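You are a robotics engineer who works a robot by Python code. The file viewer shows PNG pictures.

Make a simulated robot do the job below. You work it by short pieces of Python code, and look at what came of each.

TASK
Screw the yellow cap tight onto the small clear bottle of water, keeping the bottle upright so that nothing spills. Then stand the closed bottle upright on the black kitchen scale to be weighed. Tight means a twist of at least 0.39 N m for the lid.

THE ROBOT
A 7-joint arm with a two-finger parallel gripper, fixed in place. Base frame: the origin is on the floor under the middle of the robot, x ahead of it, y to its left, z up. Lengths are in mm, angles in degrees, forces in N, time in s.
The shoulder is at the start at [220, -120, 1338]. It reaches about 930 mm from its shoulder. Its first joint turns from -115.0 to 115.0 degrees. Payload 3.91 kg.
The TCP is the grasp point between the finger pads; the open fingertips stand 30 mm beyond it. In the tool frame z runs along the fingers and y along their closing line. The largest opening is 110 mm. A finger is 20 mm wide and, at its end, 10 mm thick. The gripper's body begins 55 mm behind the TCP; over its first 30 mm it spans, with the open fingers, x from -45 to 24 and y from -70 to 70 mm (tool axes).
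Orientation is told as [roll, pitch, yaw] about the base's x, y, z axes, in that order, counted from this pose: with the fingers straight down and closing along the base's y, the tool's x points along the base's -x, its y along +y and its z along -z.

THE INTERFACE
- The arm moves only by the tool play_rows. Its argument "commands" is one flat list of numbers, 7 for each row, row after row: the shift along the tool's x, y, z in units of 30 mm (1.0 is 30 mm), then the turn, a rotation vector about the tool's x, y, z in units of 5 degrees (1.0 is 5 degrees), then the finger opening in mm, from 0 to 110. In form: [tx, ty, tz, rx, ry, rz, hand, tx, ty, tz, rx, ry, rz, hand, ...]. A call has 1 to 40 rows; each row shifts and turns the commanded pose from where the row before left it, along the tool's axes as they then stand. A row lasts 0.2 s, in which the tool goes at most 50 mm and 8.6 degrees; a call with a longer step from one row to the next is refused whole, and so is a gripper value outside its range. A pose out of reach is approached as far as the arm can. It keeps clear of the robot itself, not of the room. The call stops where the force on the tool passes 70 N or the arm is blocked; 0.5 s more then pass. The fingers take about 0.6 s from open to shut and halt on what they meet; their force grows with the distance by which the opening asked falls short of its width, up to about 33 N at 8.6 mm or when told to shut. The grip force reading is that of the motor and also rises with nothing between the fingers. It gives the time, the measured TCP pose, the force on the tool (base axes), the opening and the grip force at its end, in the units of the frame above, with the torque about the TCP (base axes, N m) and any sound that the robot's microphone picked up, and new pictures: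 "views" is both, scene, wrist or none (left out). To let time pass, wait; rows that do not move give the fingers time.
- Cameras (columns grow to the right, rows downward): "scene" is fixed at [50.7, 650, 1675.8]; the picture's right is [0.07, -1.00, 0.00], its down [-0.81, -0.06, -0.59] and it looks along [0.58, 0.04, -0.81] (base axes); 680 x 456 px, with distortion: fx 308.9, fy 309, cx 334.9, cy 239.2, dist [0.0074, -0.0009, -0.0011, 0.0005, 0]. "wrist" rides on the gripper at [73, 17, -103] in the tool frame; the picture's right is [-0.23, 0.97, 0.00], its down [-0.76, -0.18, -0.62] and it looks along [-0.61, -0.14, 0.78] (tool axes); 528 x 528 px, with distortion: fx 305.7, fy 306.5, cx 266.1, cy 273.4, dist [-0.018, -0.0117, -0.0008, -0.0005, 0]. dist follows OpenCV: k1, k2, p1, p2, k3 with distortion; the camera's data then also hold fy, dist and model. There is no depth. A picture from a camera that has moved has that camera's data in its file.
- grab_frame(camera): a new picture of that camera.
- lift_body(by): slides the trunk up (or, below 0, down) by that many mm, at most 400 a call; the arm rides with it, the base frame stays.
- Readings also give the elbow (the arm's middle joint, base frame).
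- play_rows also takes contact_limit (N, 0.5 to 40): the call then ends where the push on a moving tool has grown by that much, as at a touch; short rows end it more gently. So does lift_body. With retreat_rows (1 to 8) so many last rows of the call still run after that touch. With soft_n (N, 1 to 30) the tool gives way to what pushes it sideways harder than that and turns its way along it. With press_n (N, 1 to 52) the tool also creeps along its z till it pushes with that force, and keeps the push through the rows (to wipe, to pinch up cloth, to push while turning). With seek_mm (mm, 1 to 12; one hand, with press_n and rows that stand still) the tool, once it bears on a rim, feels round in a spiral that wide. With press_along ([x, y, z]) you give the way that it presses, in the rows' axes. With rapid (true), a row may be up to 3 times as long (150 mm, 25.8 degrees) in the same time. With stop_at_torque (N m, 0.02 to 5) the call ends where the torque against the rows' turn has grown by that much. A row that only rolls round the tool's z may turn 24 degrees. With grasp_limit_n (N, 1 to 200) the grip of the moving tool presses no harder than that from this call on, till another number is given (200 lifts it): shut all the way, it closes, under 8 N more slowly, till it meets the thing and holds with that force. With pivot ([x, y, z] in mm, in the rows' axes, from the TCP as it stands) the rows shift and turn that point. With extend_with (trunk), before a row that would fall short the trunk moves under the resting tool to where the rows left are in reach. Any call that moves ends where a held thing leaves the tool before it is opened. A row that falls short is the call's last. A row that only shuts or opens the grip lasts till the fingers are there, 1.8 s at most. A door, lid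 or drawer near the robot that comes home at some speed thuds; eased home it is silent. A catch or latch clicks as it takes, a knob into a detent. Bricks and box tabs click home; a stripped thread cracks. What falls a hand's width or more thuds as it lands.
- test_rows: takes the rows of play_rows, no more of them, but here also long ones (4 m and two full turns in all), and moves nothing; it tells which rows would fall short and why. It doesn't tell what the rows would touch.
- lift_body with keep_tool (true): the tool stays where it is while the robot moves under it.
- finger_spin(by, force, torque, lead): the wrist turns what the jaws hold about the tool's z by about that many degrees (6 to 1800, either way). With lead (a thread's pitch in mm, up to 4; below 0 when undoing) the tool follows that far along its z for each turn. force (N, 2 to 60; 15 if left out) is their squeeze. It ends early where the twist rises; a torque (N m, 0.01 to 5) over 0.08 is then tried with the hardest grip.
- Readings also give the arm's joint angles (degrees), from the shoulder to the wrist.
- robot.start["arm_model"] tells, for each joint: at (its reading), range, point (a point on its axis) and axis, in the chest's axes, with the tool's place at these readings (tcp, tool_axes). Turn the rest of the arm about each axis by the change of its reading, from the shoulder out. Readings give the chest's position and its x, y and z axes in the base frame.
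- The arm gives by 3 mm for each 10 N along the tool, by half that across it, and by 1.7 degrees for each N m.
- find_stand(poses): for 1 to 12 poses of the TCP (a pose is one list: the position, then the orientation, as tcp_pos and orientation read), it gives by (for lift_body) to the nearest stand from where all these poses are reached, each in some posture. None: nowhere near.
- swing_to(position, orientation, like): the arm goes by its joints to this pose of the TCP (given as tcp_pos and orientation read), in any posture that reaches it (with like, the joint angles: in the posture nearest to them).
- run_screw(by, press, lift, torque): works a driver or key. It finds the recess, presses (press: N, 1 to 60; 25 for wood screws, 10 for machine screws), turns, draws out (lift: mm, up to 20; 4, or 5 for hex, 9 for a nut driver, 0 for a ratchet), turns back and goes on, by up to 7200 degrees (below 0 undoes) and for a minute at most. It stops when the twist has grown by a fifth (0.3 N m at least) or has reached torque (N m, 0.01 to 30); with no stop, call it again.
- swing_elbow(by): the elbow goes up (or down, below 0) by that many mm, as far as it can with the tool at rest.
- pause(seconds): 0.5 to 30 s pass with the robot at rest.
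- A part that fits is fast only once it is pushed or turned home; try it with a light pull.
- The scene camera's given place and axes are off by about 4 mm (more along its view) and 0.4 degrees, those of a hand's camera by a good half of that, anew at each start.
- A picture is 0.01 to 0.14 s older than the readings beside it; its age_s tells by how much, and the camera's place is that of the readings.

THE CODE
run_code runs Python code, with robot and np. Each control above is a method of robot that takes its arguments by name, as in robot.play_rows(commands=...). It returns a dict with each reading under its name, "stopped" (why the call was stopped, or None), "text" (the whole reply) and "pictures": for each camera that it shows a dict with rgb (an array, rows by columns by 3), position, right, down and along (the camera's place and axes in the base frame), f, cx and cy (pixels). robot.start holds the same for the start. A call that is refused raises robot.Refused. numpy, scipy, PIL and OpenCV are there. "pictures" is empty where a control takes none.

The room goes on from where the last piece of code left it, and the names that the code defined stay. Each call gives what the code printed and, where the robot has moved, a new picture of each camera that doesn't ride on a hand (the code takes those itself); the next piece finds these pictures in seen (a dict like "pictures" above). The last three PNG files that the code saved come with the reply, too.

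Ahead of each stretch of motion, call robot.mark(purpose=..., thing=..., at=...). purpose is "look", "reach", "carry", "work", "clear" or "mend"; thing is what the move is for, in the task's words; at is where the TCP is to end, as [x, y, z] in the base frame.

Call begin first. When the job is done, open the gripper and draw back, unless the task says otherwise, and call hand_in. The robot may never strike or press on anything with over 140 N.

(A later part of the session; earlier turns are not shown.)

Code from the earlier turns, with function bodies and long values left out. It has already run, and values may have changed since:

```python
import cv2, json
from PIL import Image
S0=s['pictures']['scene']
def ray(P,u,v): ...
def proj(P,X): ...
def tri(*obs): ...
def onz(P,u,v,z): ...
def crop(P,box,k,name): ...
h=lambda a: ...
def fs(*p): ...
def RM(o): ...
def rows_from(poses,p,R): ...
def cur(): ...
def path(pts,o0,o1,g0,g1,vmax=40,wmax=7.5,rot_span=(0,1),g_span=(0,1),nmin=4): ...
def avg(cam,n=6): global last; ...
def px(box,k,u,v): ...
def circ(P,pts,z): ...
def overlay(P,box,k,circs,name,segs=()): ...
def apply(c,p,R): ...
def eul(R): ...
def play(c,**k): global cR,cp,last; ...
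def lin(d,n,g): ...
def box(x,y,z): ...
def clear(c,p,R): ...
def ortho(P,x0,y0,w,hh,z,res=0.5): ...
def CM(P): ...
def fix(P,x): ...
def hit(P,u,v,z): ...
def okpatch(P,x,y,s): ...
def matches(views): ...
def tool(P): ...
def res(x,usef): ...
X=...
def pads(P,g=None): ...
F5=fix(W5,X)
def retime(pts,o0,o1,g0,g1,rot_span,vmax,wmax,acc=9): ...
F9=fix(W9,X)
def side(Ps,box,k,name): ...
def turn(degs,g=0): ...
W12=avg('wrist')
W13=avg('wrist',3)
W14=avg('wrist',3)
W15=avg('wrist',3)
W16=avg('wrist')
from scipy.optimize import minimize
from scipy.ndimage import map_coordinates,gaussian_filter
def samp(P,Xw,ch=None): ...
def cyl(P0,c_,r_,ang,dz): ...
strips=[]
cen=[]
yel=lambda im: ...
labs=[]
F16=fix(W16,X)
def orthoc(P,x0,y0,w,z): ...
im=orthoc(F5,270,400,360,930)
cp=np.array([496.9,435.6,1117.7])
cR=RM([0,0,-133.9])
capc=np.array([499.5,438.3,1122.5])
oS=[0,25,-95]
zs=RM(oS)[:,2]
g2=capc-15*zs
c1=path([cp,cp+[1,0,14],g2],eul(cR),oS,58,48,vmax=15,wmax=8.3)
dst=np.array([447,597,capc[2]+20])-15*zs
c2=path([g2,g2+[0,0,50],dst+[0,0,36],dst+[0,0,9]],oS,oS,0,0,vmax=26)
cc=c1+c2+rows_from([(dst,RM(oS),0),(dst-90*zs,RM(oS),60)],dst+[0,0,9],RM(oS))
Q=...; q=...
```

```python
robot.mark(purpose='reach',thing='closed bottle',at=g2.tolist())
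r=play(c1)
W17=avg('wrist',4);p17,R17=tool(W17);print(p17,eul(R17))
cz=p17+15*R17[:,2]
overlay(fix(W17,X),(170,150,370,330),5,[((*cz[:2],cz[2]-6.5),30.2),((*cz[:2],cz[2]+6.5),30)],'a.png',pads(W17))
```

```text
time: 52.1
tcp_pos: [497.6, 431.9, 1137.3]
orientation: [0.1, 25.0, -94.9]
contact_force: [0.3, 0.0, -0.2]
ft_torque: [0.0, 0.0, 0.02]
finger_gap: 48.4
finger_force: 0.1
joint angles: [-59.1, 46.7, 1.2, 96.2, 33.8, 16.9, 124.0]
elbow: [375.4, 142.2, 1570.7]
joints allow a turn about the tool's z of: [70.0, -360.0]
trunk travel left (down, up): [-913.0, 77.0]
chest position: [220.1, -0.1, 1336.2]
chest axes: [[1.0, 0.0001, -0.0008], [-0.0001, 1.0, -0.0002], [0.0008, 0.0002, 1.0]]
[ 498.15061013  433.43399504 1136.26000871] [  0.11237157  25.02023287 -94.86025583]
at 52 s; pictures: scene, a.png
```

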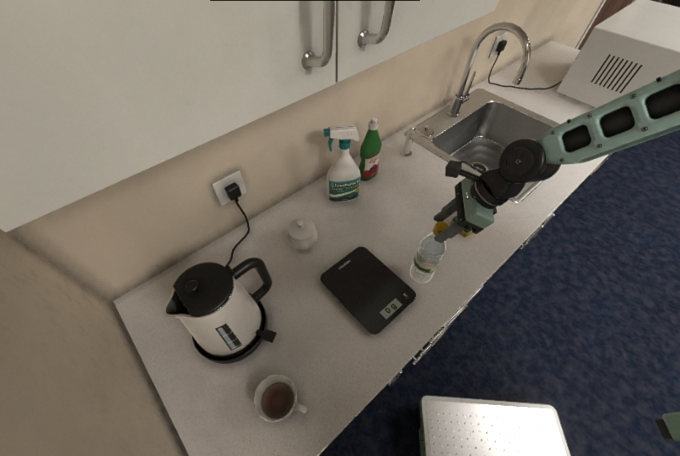

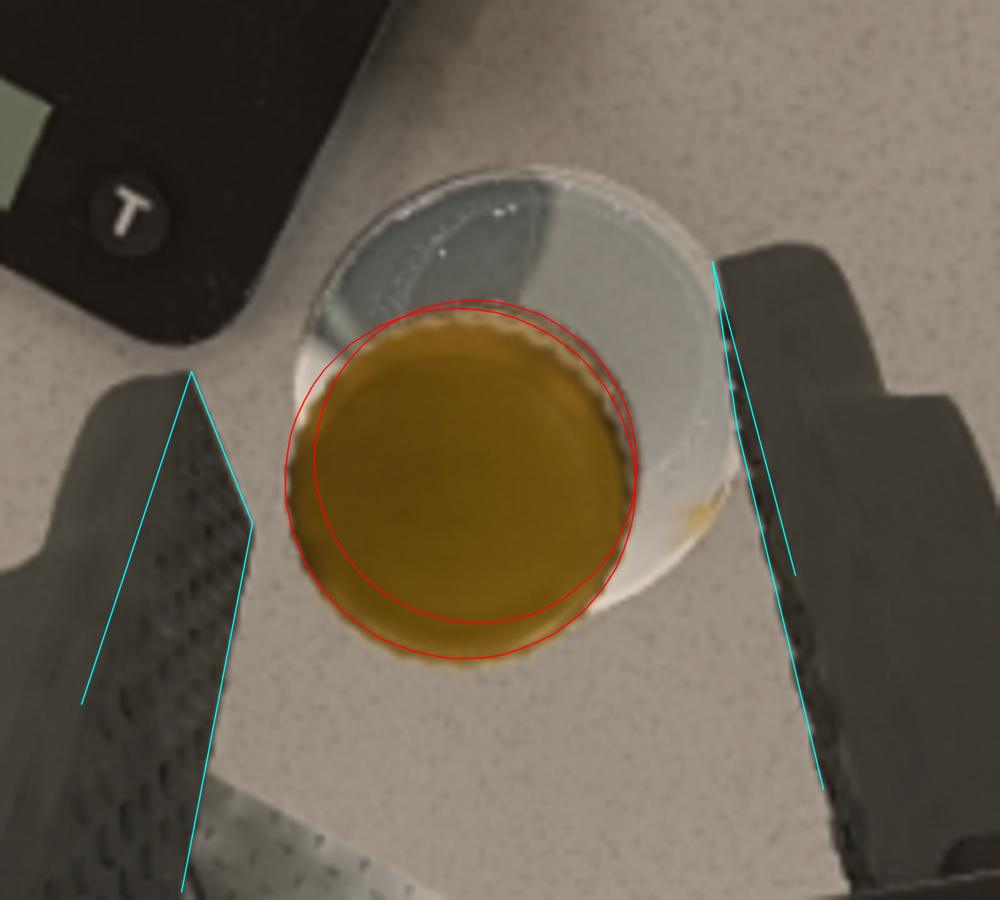

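```python
r=play([0,0,0,0,0,0,0])
if 28<r['finger_gap']<33:
    robot.mark(purpose='carry',thing='closed bottle',at=dst.tolist())
    r=play(c2)
W18=avg('wrist',3);S18=avg('scene',4)
crop(W18,(0,0,528,528),2,'a.png');crop(S18,(300,150,480,345),5,'b.png')
```

```text
time: 52.9
tcp_pos: [498.0, 433.1, 1137.1]
orientation: [0.2, 24.8, -95.0]
contact_force: [-0.2, -0.1, -0.2]
mean force: [-0.27, -0.2, -0.05]
ft_torque: [0.0, -0.02, 0.01]
finger_gap: 30.3
finger_force: 33.1
joint angles: [-59.2, 46.8, 1.2, 96.2, 33.8, 16.9, 124.0]
elbow: [372.5, 141.2, 1569.1]
joints allow a turn about the tool's z of: [70.0, -360.0]
trunk travel left (down, up): [-913.0, 77.0]
chest position: [220.1, -0.2, 1336.2]
chest axes: [[1.0, -0.0001, -0.0008], [0.0001, 1.0, -0.0003], [0.0008, 0.0003, 1.0]]
time: 55.5
tcp_pos: [444.9, 591.3, 1164.6]
orientation: [0.1, 24.8, -95.0]
contact_force: [-0.3, -0.2, -4.3]
ft_torque: [-0.02, -0.03, -0.02]
finger_gap: 30.3
finger_force: 32.8
joint angles: [-77.4, 61.3, -14.1, 60.0, 28.7, 37.7, 148.6]
elbow: [306.3, 222.7, 1487.7]
joints allow a turn about the tool's z of: [30.0, -360.0]
trunk travel left (down, up): [-913.0, 77.0]
chest position: [220.0, 0.3, 1336.2]
chest axes: [[1.0, 0.0, -0.0008], [0.0, 1.0, -0.0006], [0.0008, 0.0006, 1.0]]
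at 55 s; pictures: scene, a.png, b.png
```

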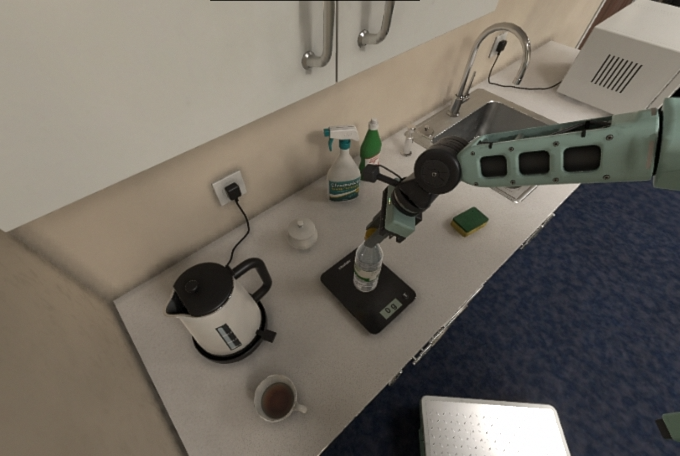

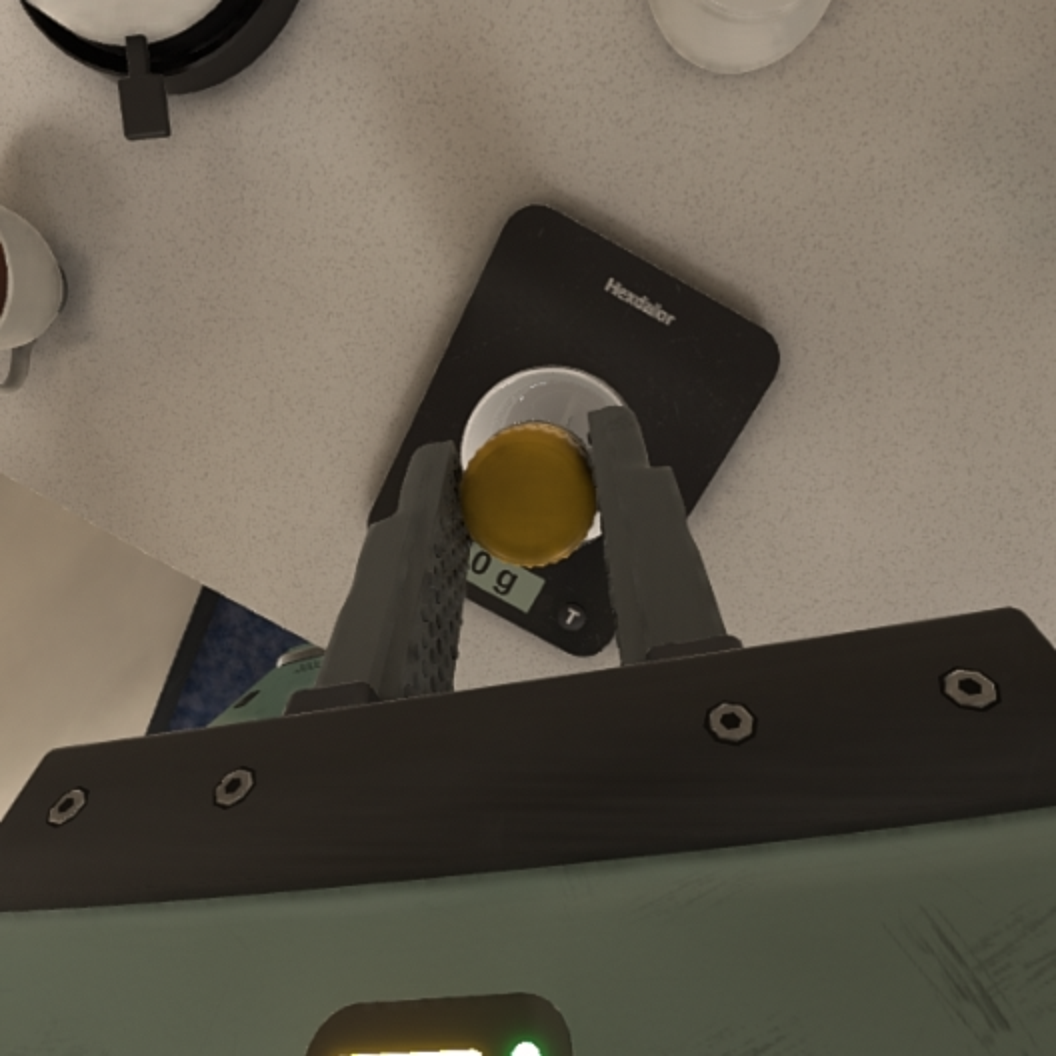

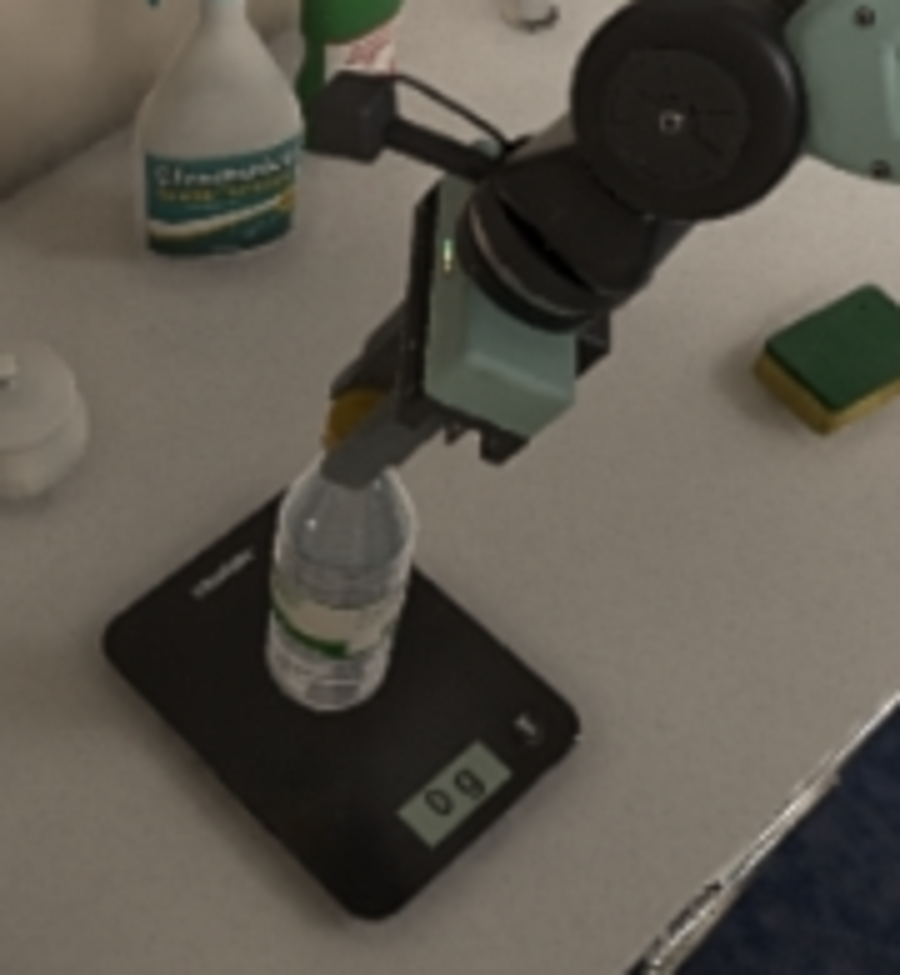

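```python
r=play(lin([0,0,-18],8,0),contact_limit=4.5)
```

```text
time: 57.5
tcp_pos: [447.1, 591.0, 1154.8]
orientation: [0.1, 24.8, -95.0]
contact_force: [-0.6, -0.8, -2.9]
ft_torque: [-0.05, -0.03, 0.0]
finger_gap: 30.3
finger_force: 32.9
joint angles: [-77.2, 61.9, -13.7, 60.5, 29.0, 36.6, 148.1]
elbow: [309.6, 222.2, 1483.0]
joints allow a turn about the tool's z of: [30.0, -360.0]
trunk travel left (down, up): [-912.0, 78.0]
chest position: [220.0, 0.3, 1336.1]
chest axes: [[1.0, 0.0, -0.0007], [0.0, 1.0, -0.0006], [0.0007, 0.0006, 1.0]]
stopped in row 8: the force on the tool changed by as much as was asked; the commanded pose now lies on the row's line, as far along as the tool got
at 57 s; pictures: scene
```

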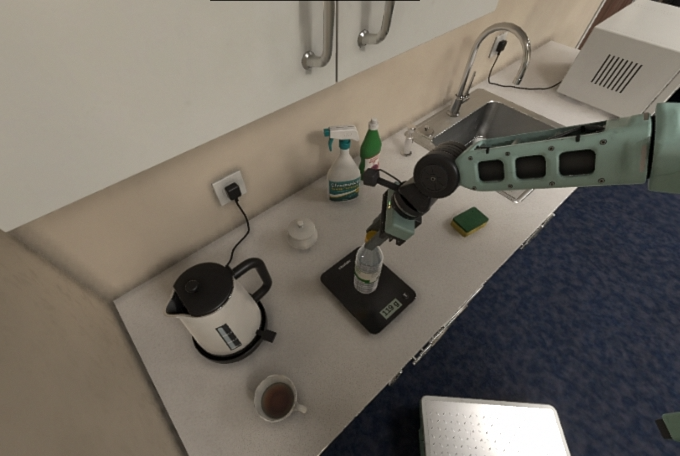

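```python
cR=RM(oS);cp=np.array([446.5,590.7,1154.8])
back=cp-125*zs+[-25,-55,0]
robot.mark(purpose='clear',thing='closed bottle',at=back.tolist())
s0=cp+[0,0,-1.2]
c=lin([0,0,-1.2],1,0)+[0,0,0,0,0,0,62]+path([s0,s0-75*zs,back],oS,oS,62,90,vmax=35)
print(robot.test_rows(commands=c)['text'])
r=play(c)
W19=avg('wrist',4);S19=avg('scene',6)
crop(W19,(0,0,528,528),2,'a.png');crop(S19,(310,210,430,345),8,'b.png')
Image.fromarray(np.clip(abs(S19['rgb'].astype(int)-S0['rgb'])*3,0,255).astype(np.uint8)).save('c.png')
```

```text
every row is in reach
time: 60.1
tcp_pos: [416.2, 483.2, 1267.5]
orientation: [0.0, 25.3, -95.0]
contact_force: [0.2, 0.2, -0.5]
ft_torque: [0.04, -0.01, -0.03]
finger_gap: 88.4
finger_force: 0.1
joint angles: [-78.2, 36.3, -12.1, 90.7, 26.4, 31.4, 145.0]
elbow: [279.5, 127.5, 1625.1]
joints allow a turn about the tool's z of: [30.0, -360.0]
trunk travel left (down, up): [-912.0, 78.0]
chest position: [219.9, -0.1, 1336.4]
chest axes: [[1.0, 0.0, -0.0006], [0.0, 1.0, -0.0003], [0.0006, 0.0003, 1.0]]
at 60 s; pictures: scene, a.png, b.png, c.png
```

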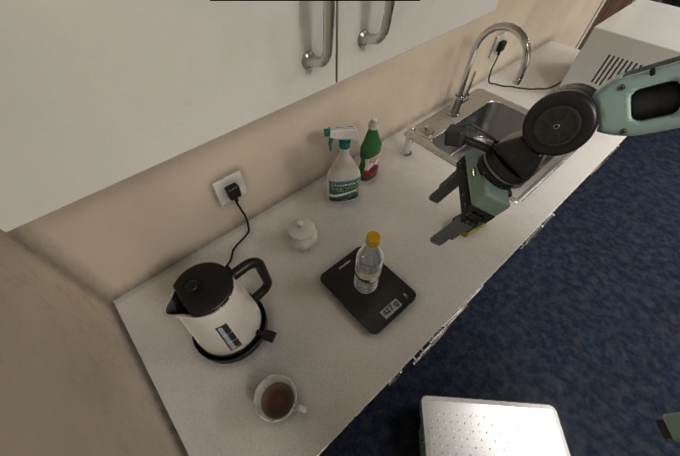

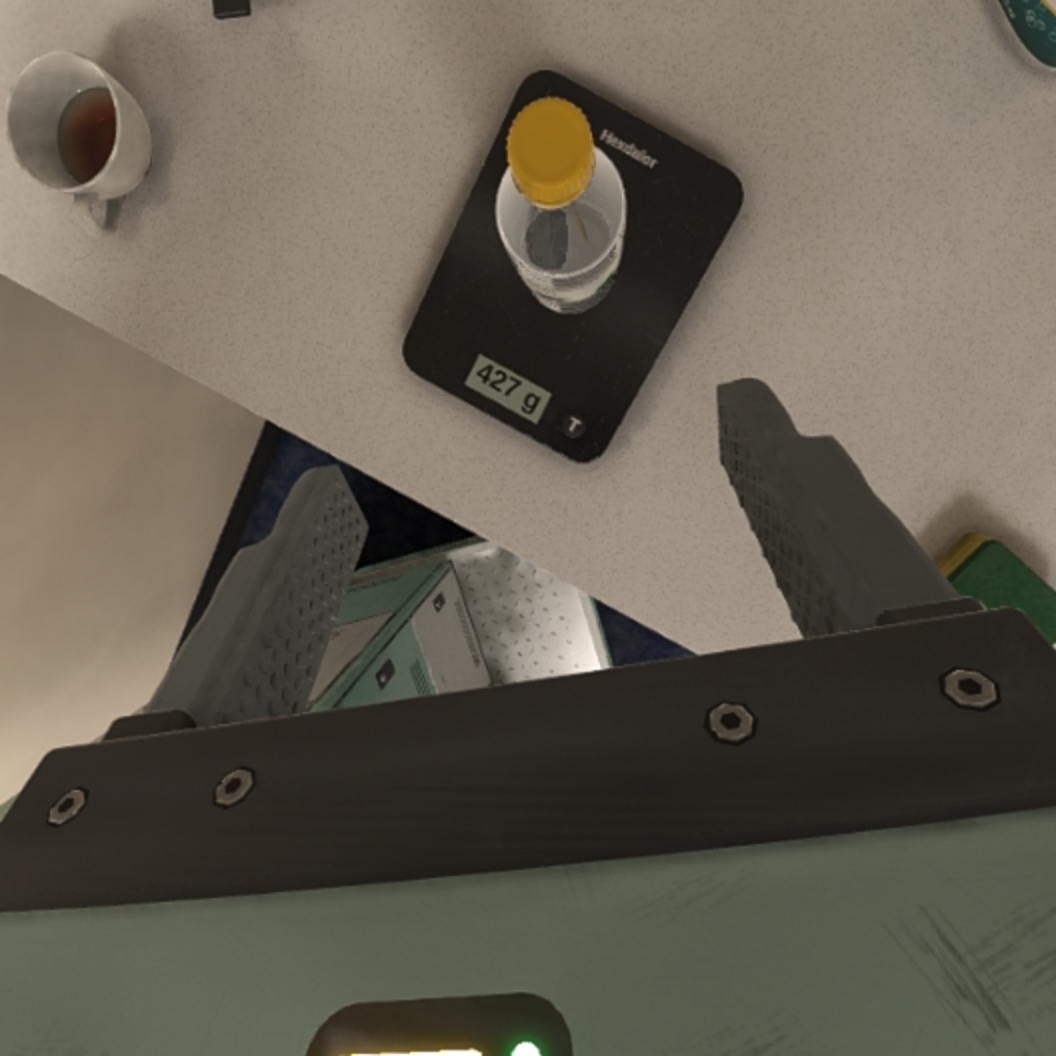

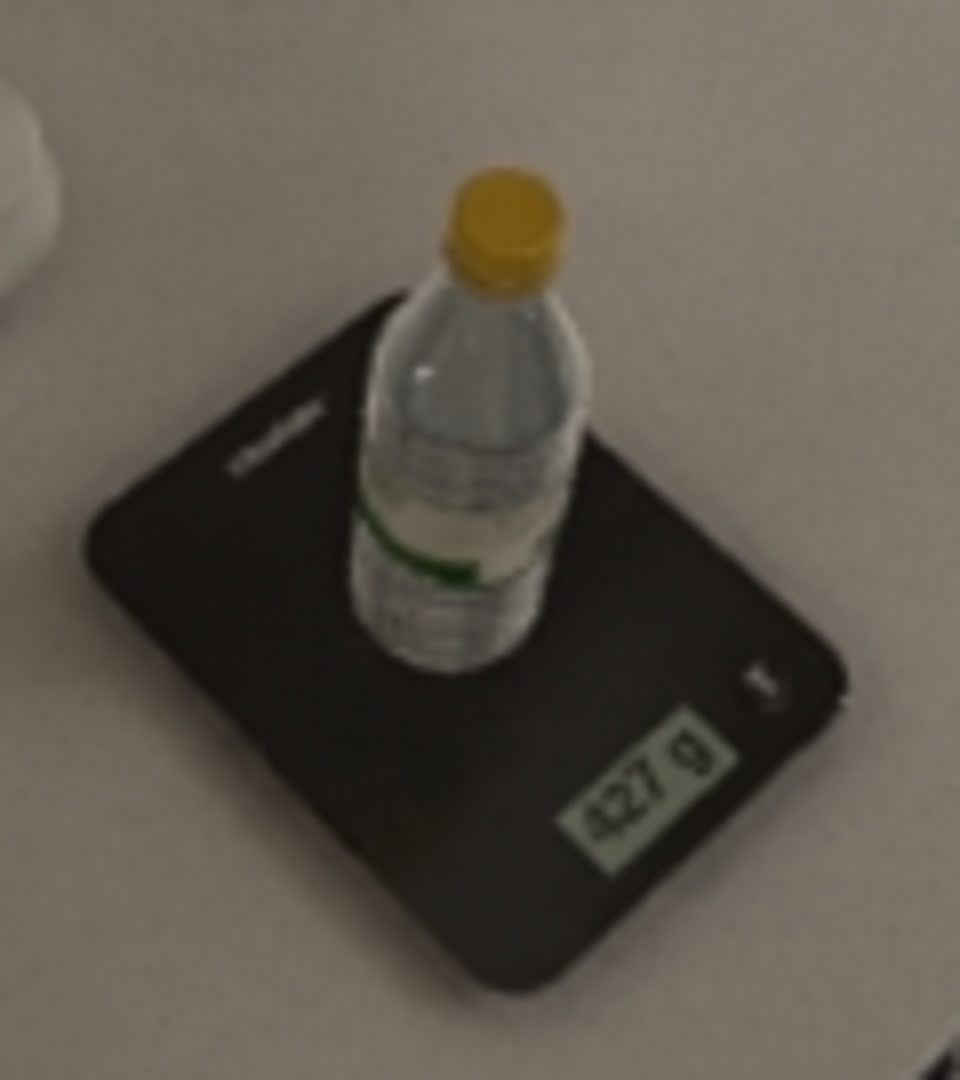

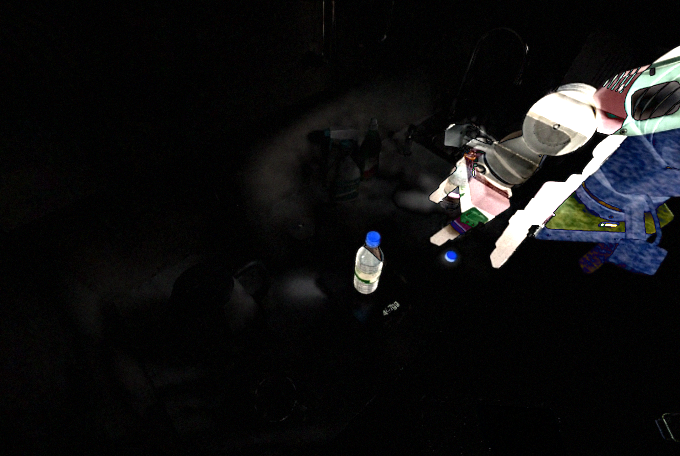

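Request:
hand_in()

```text
Handed in.
```

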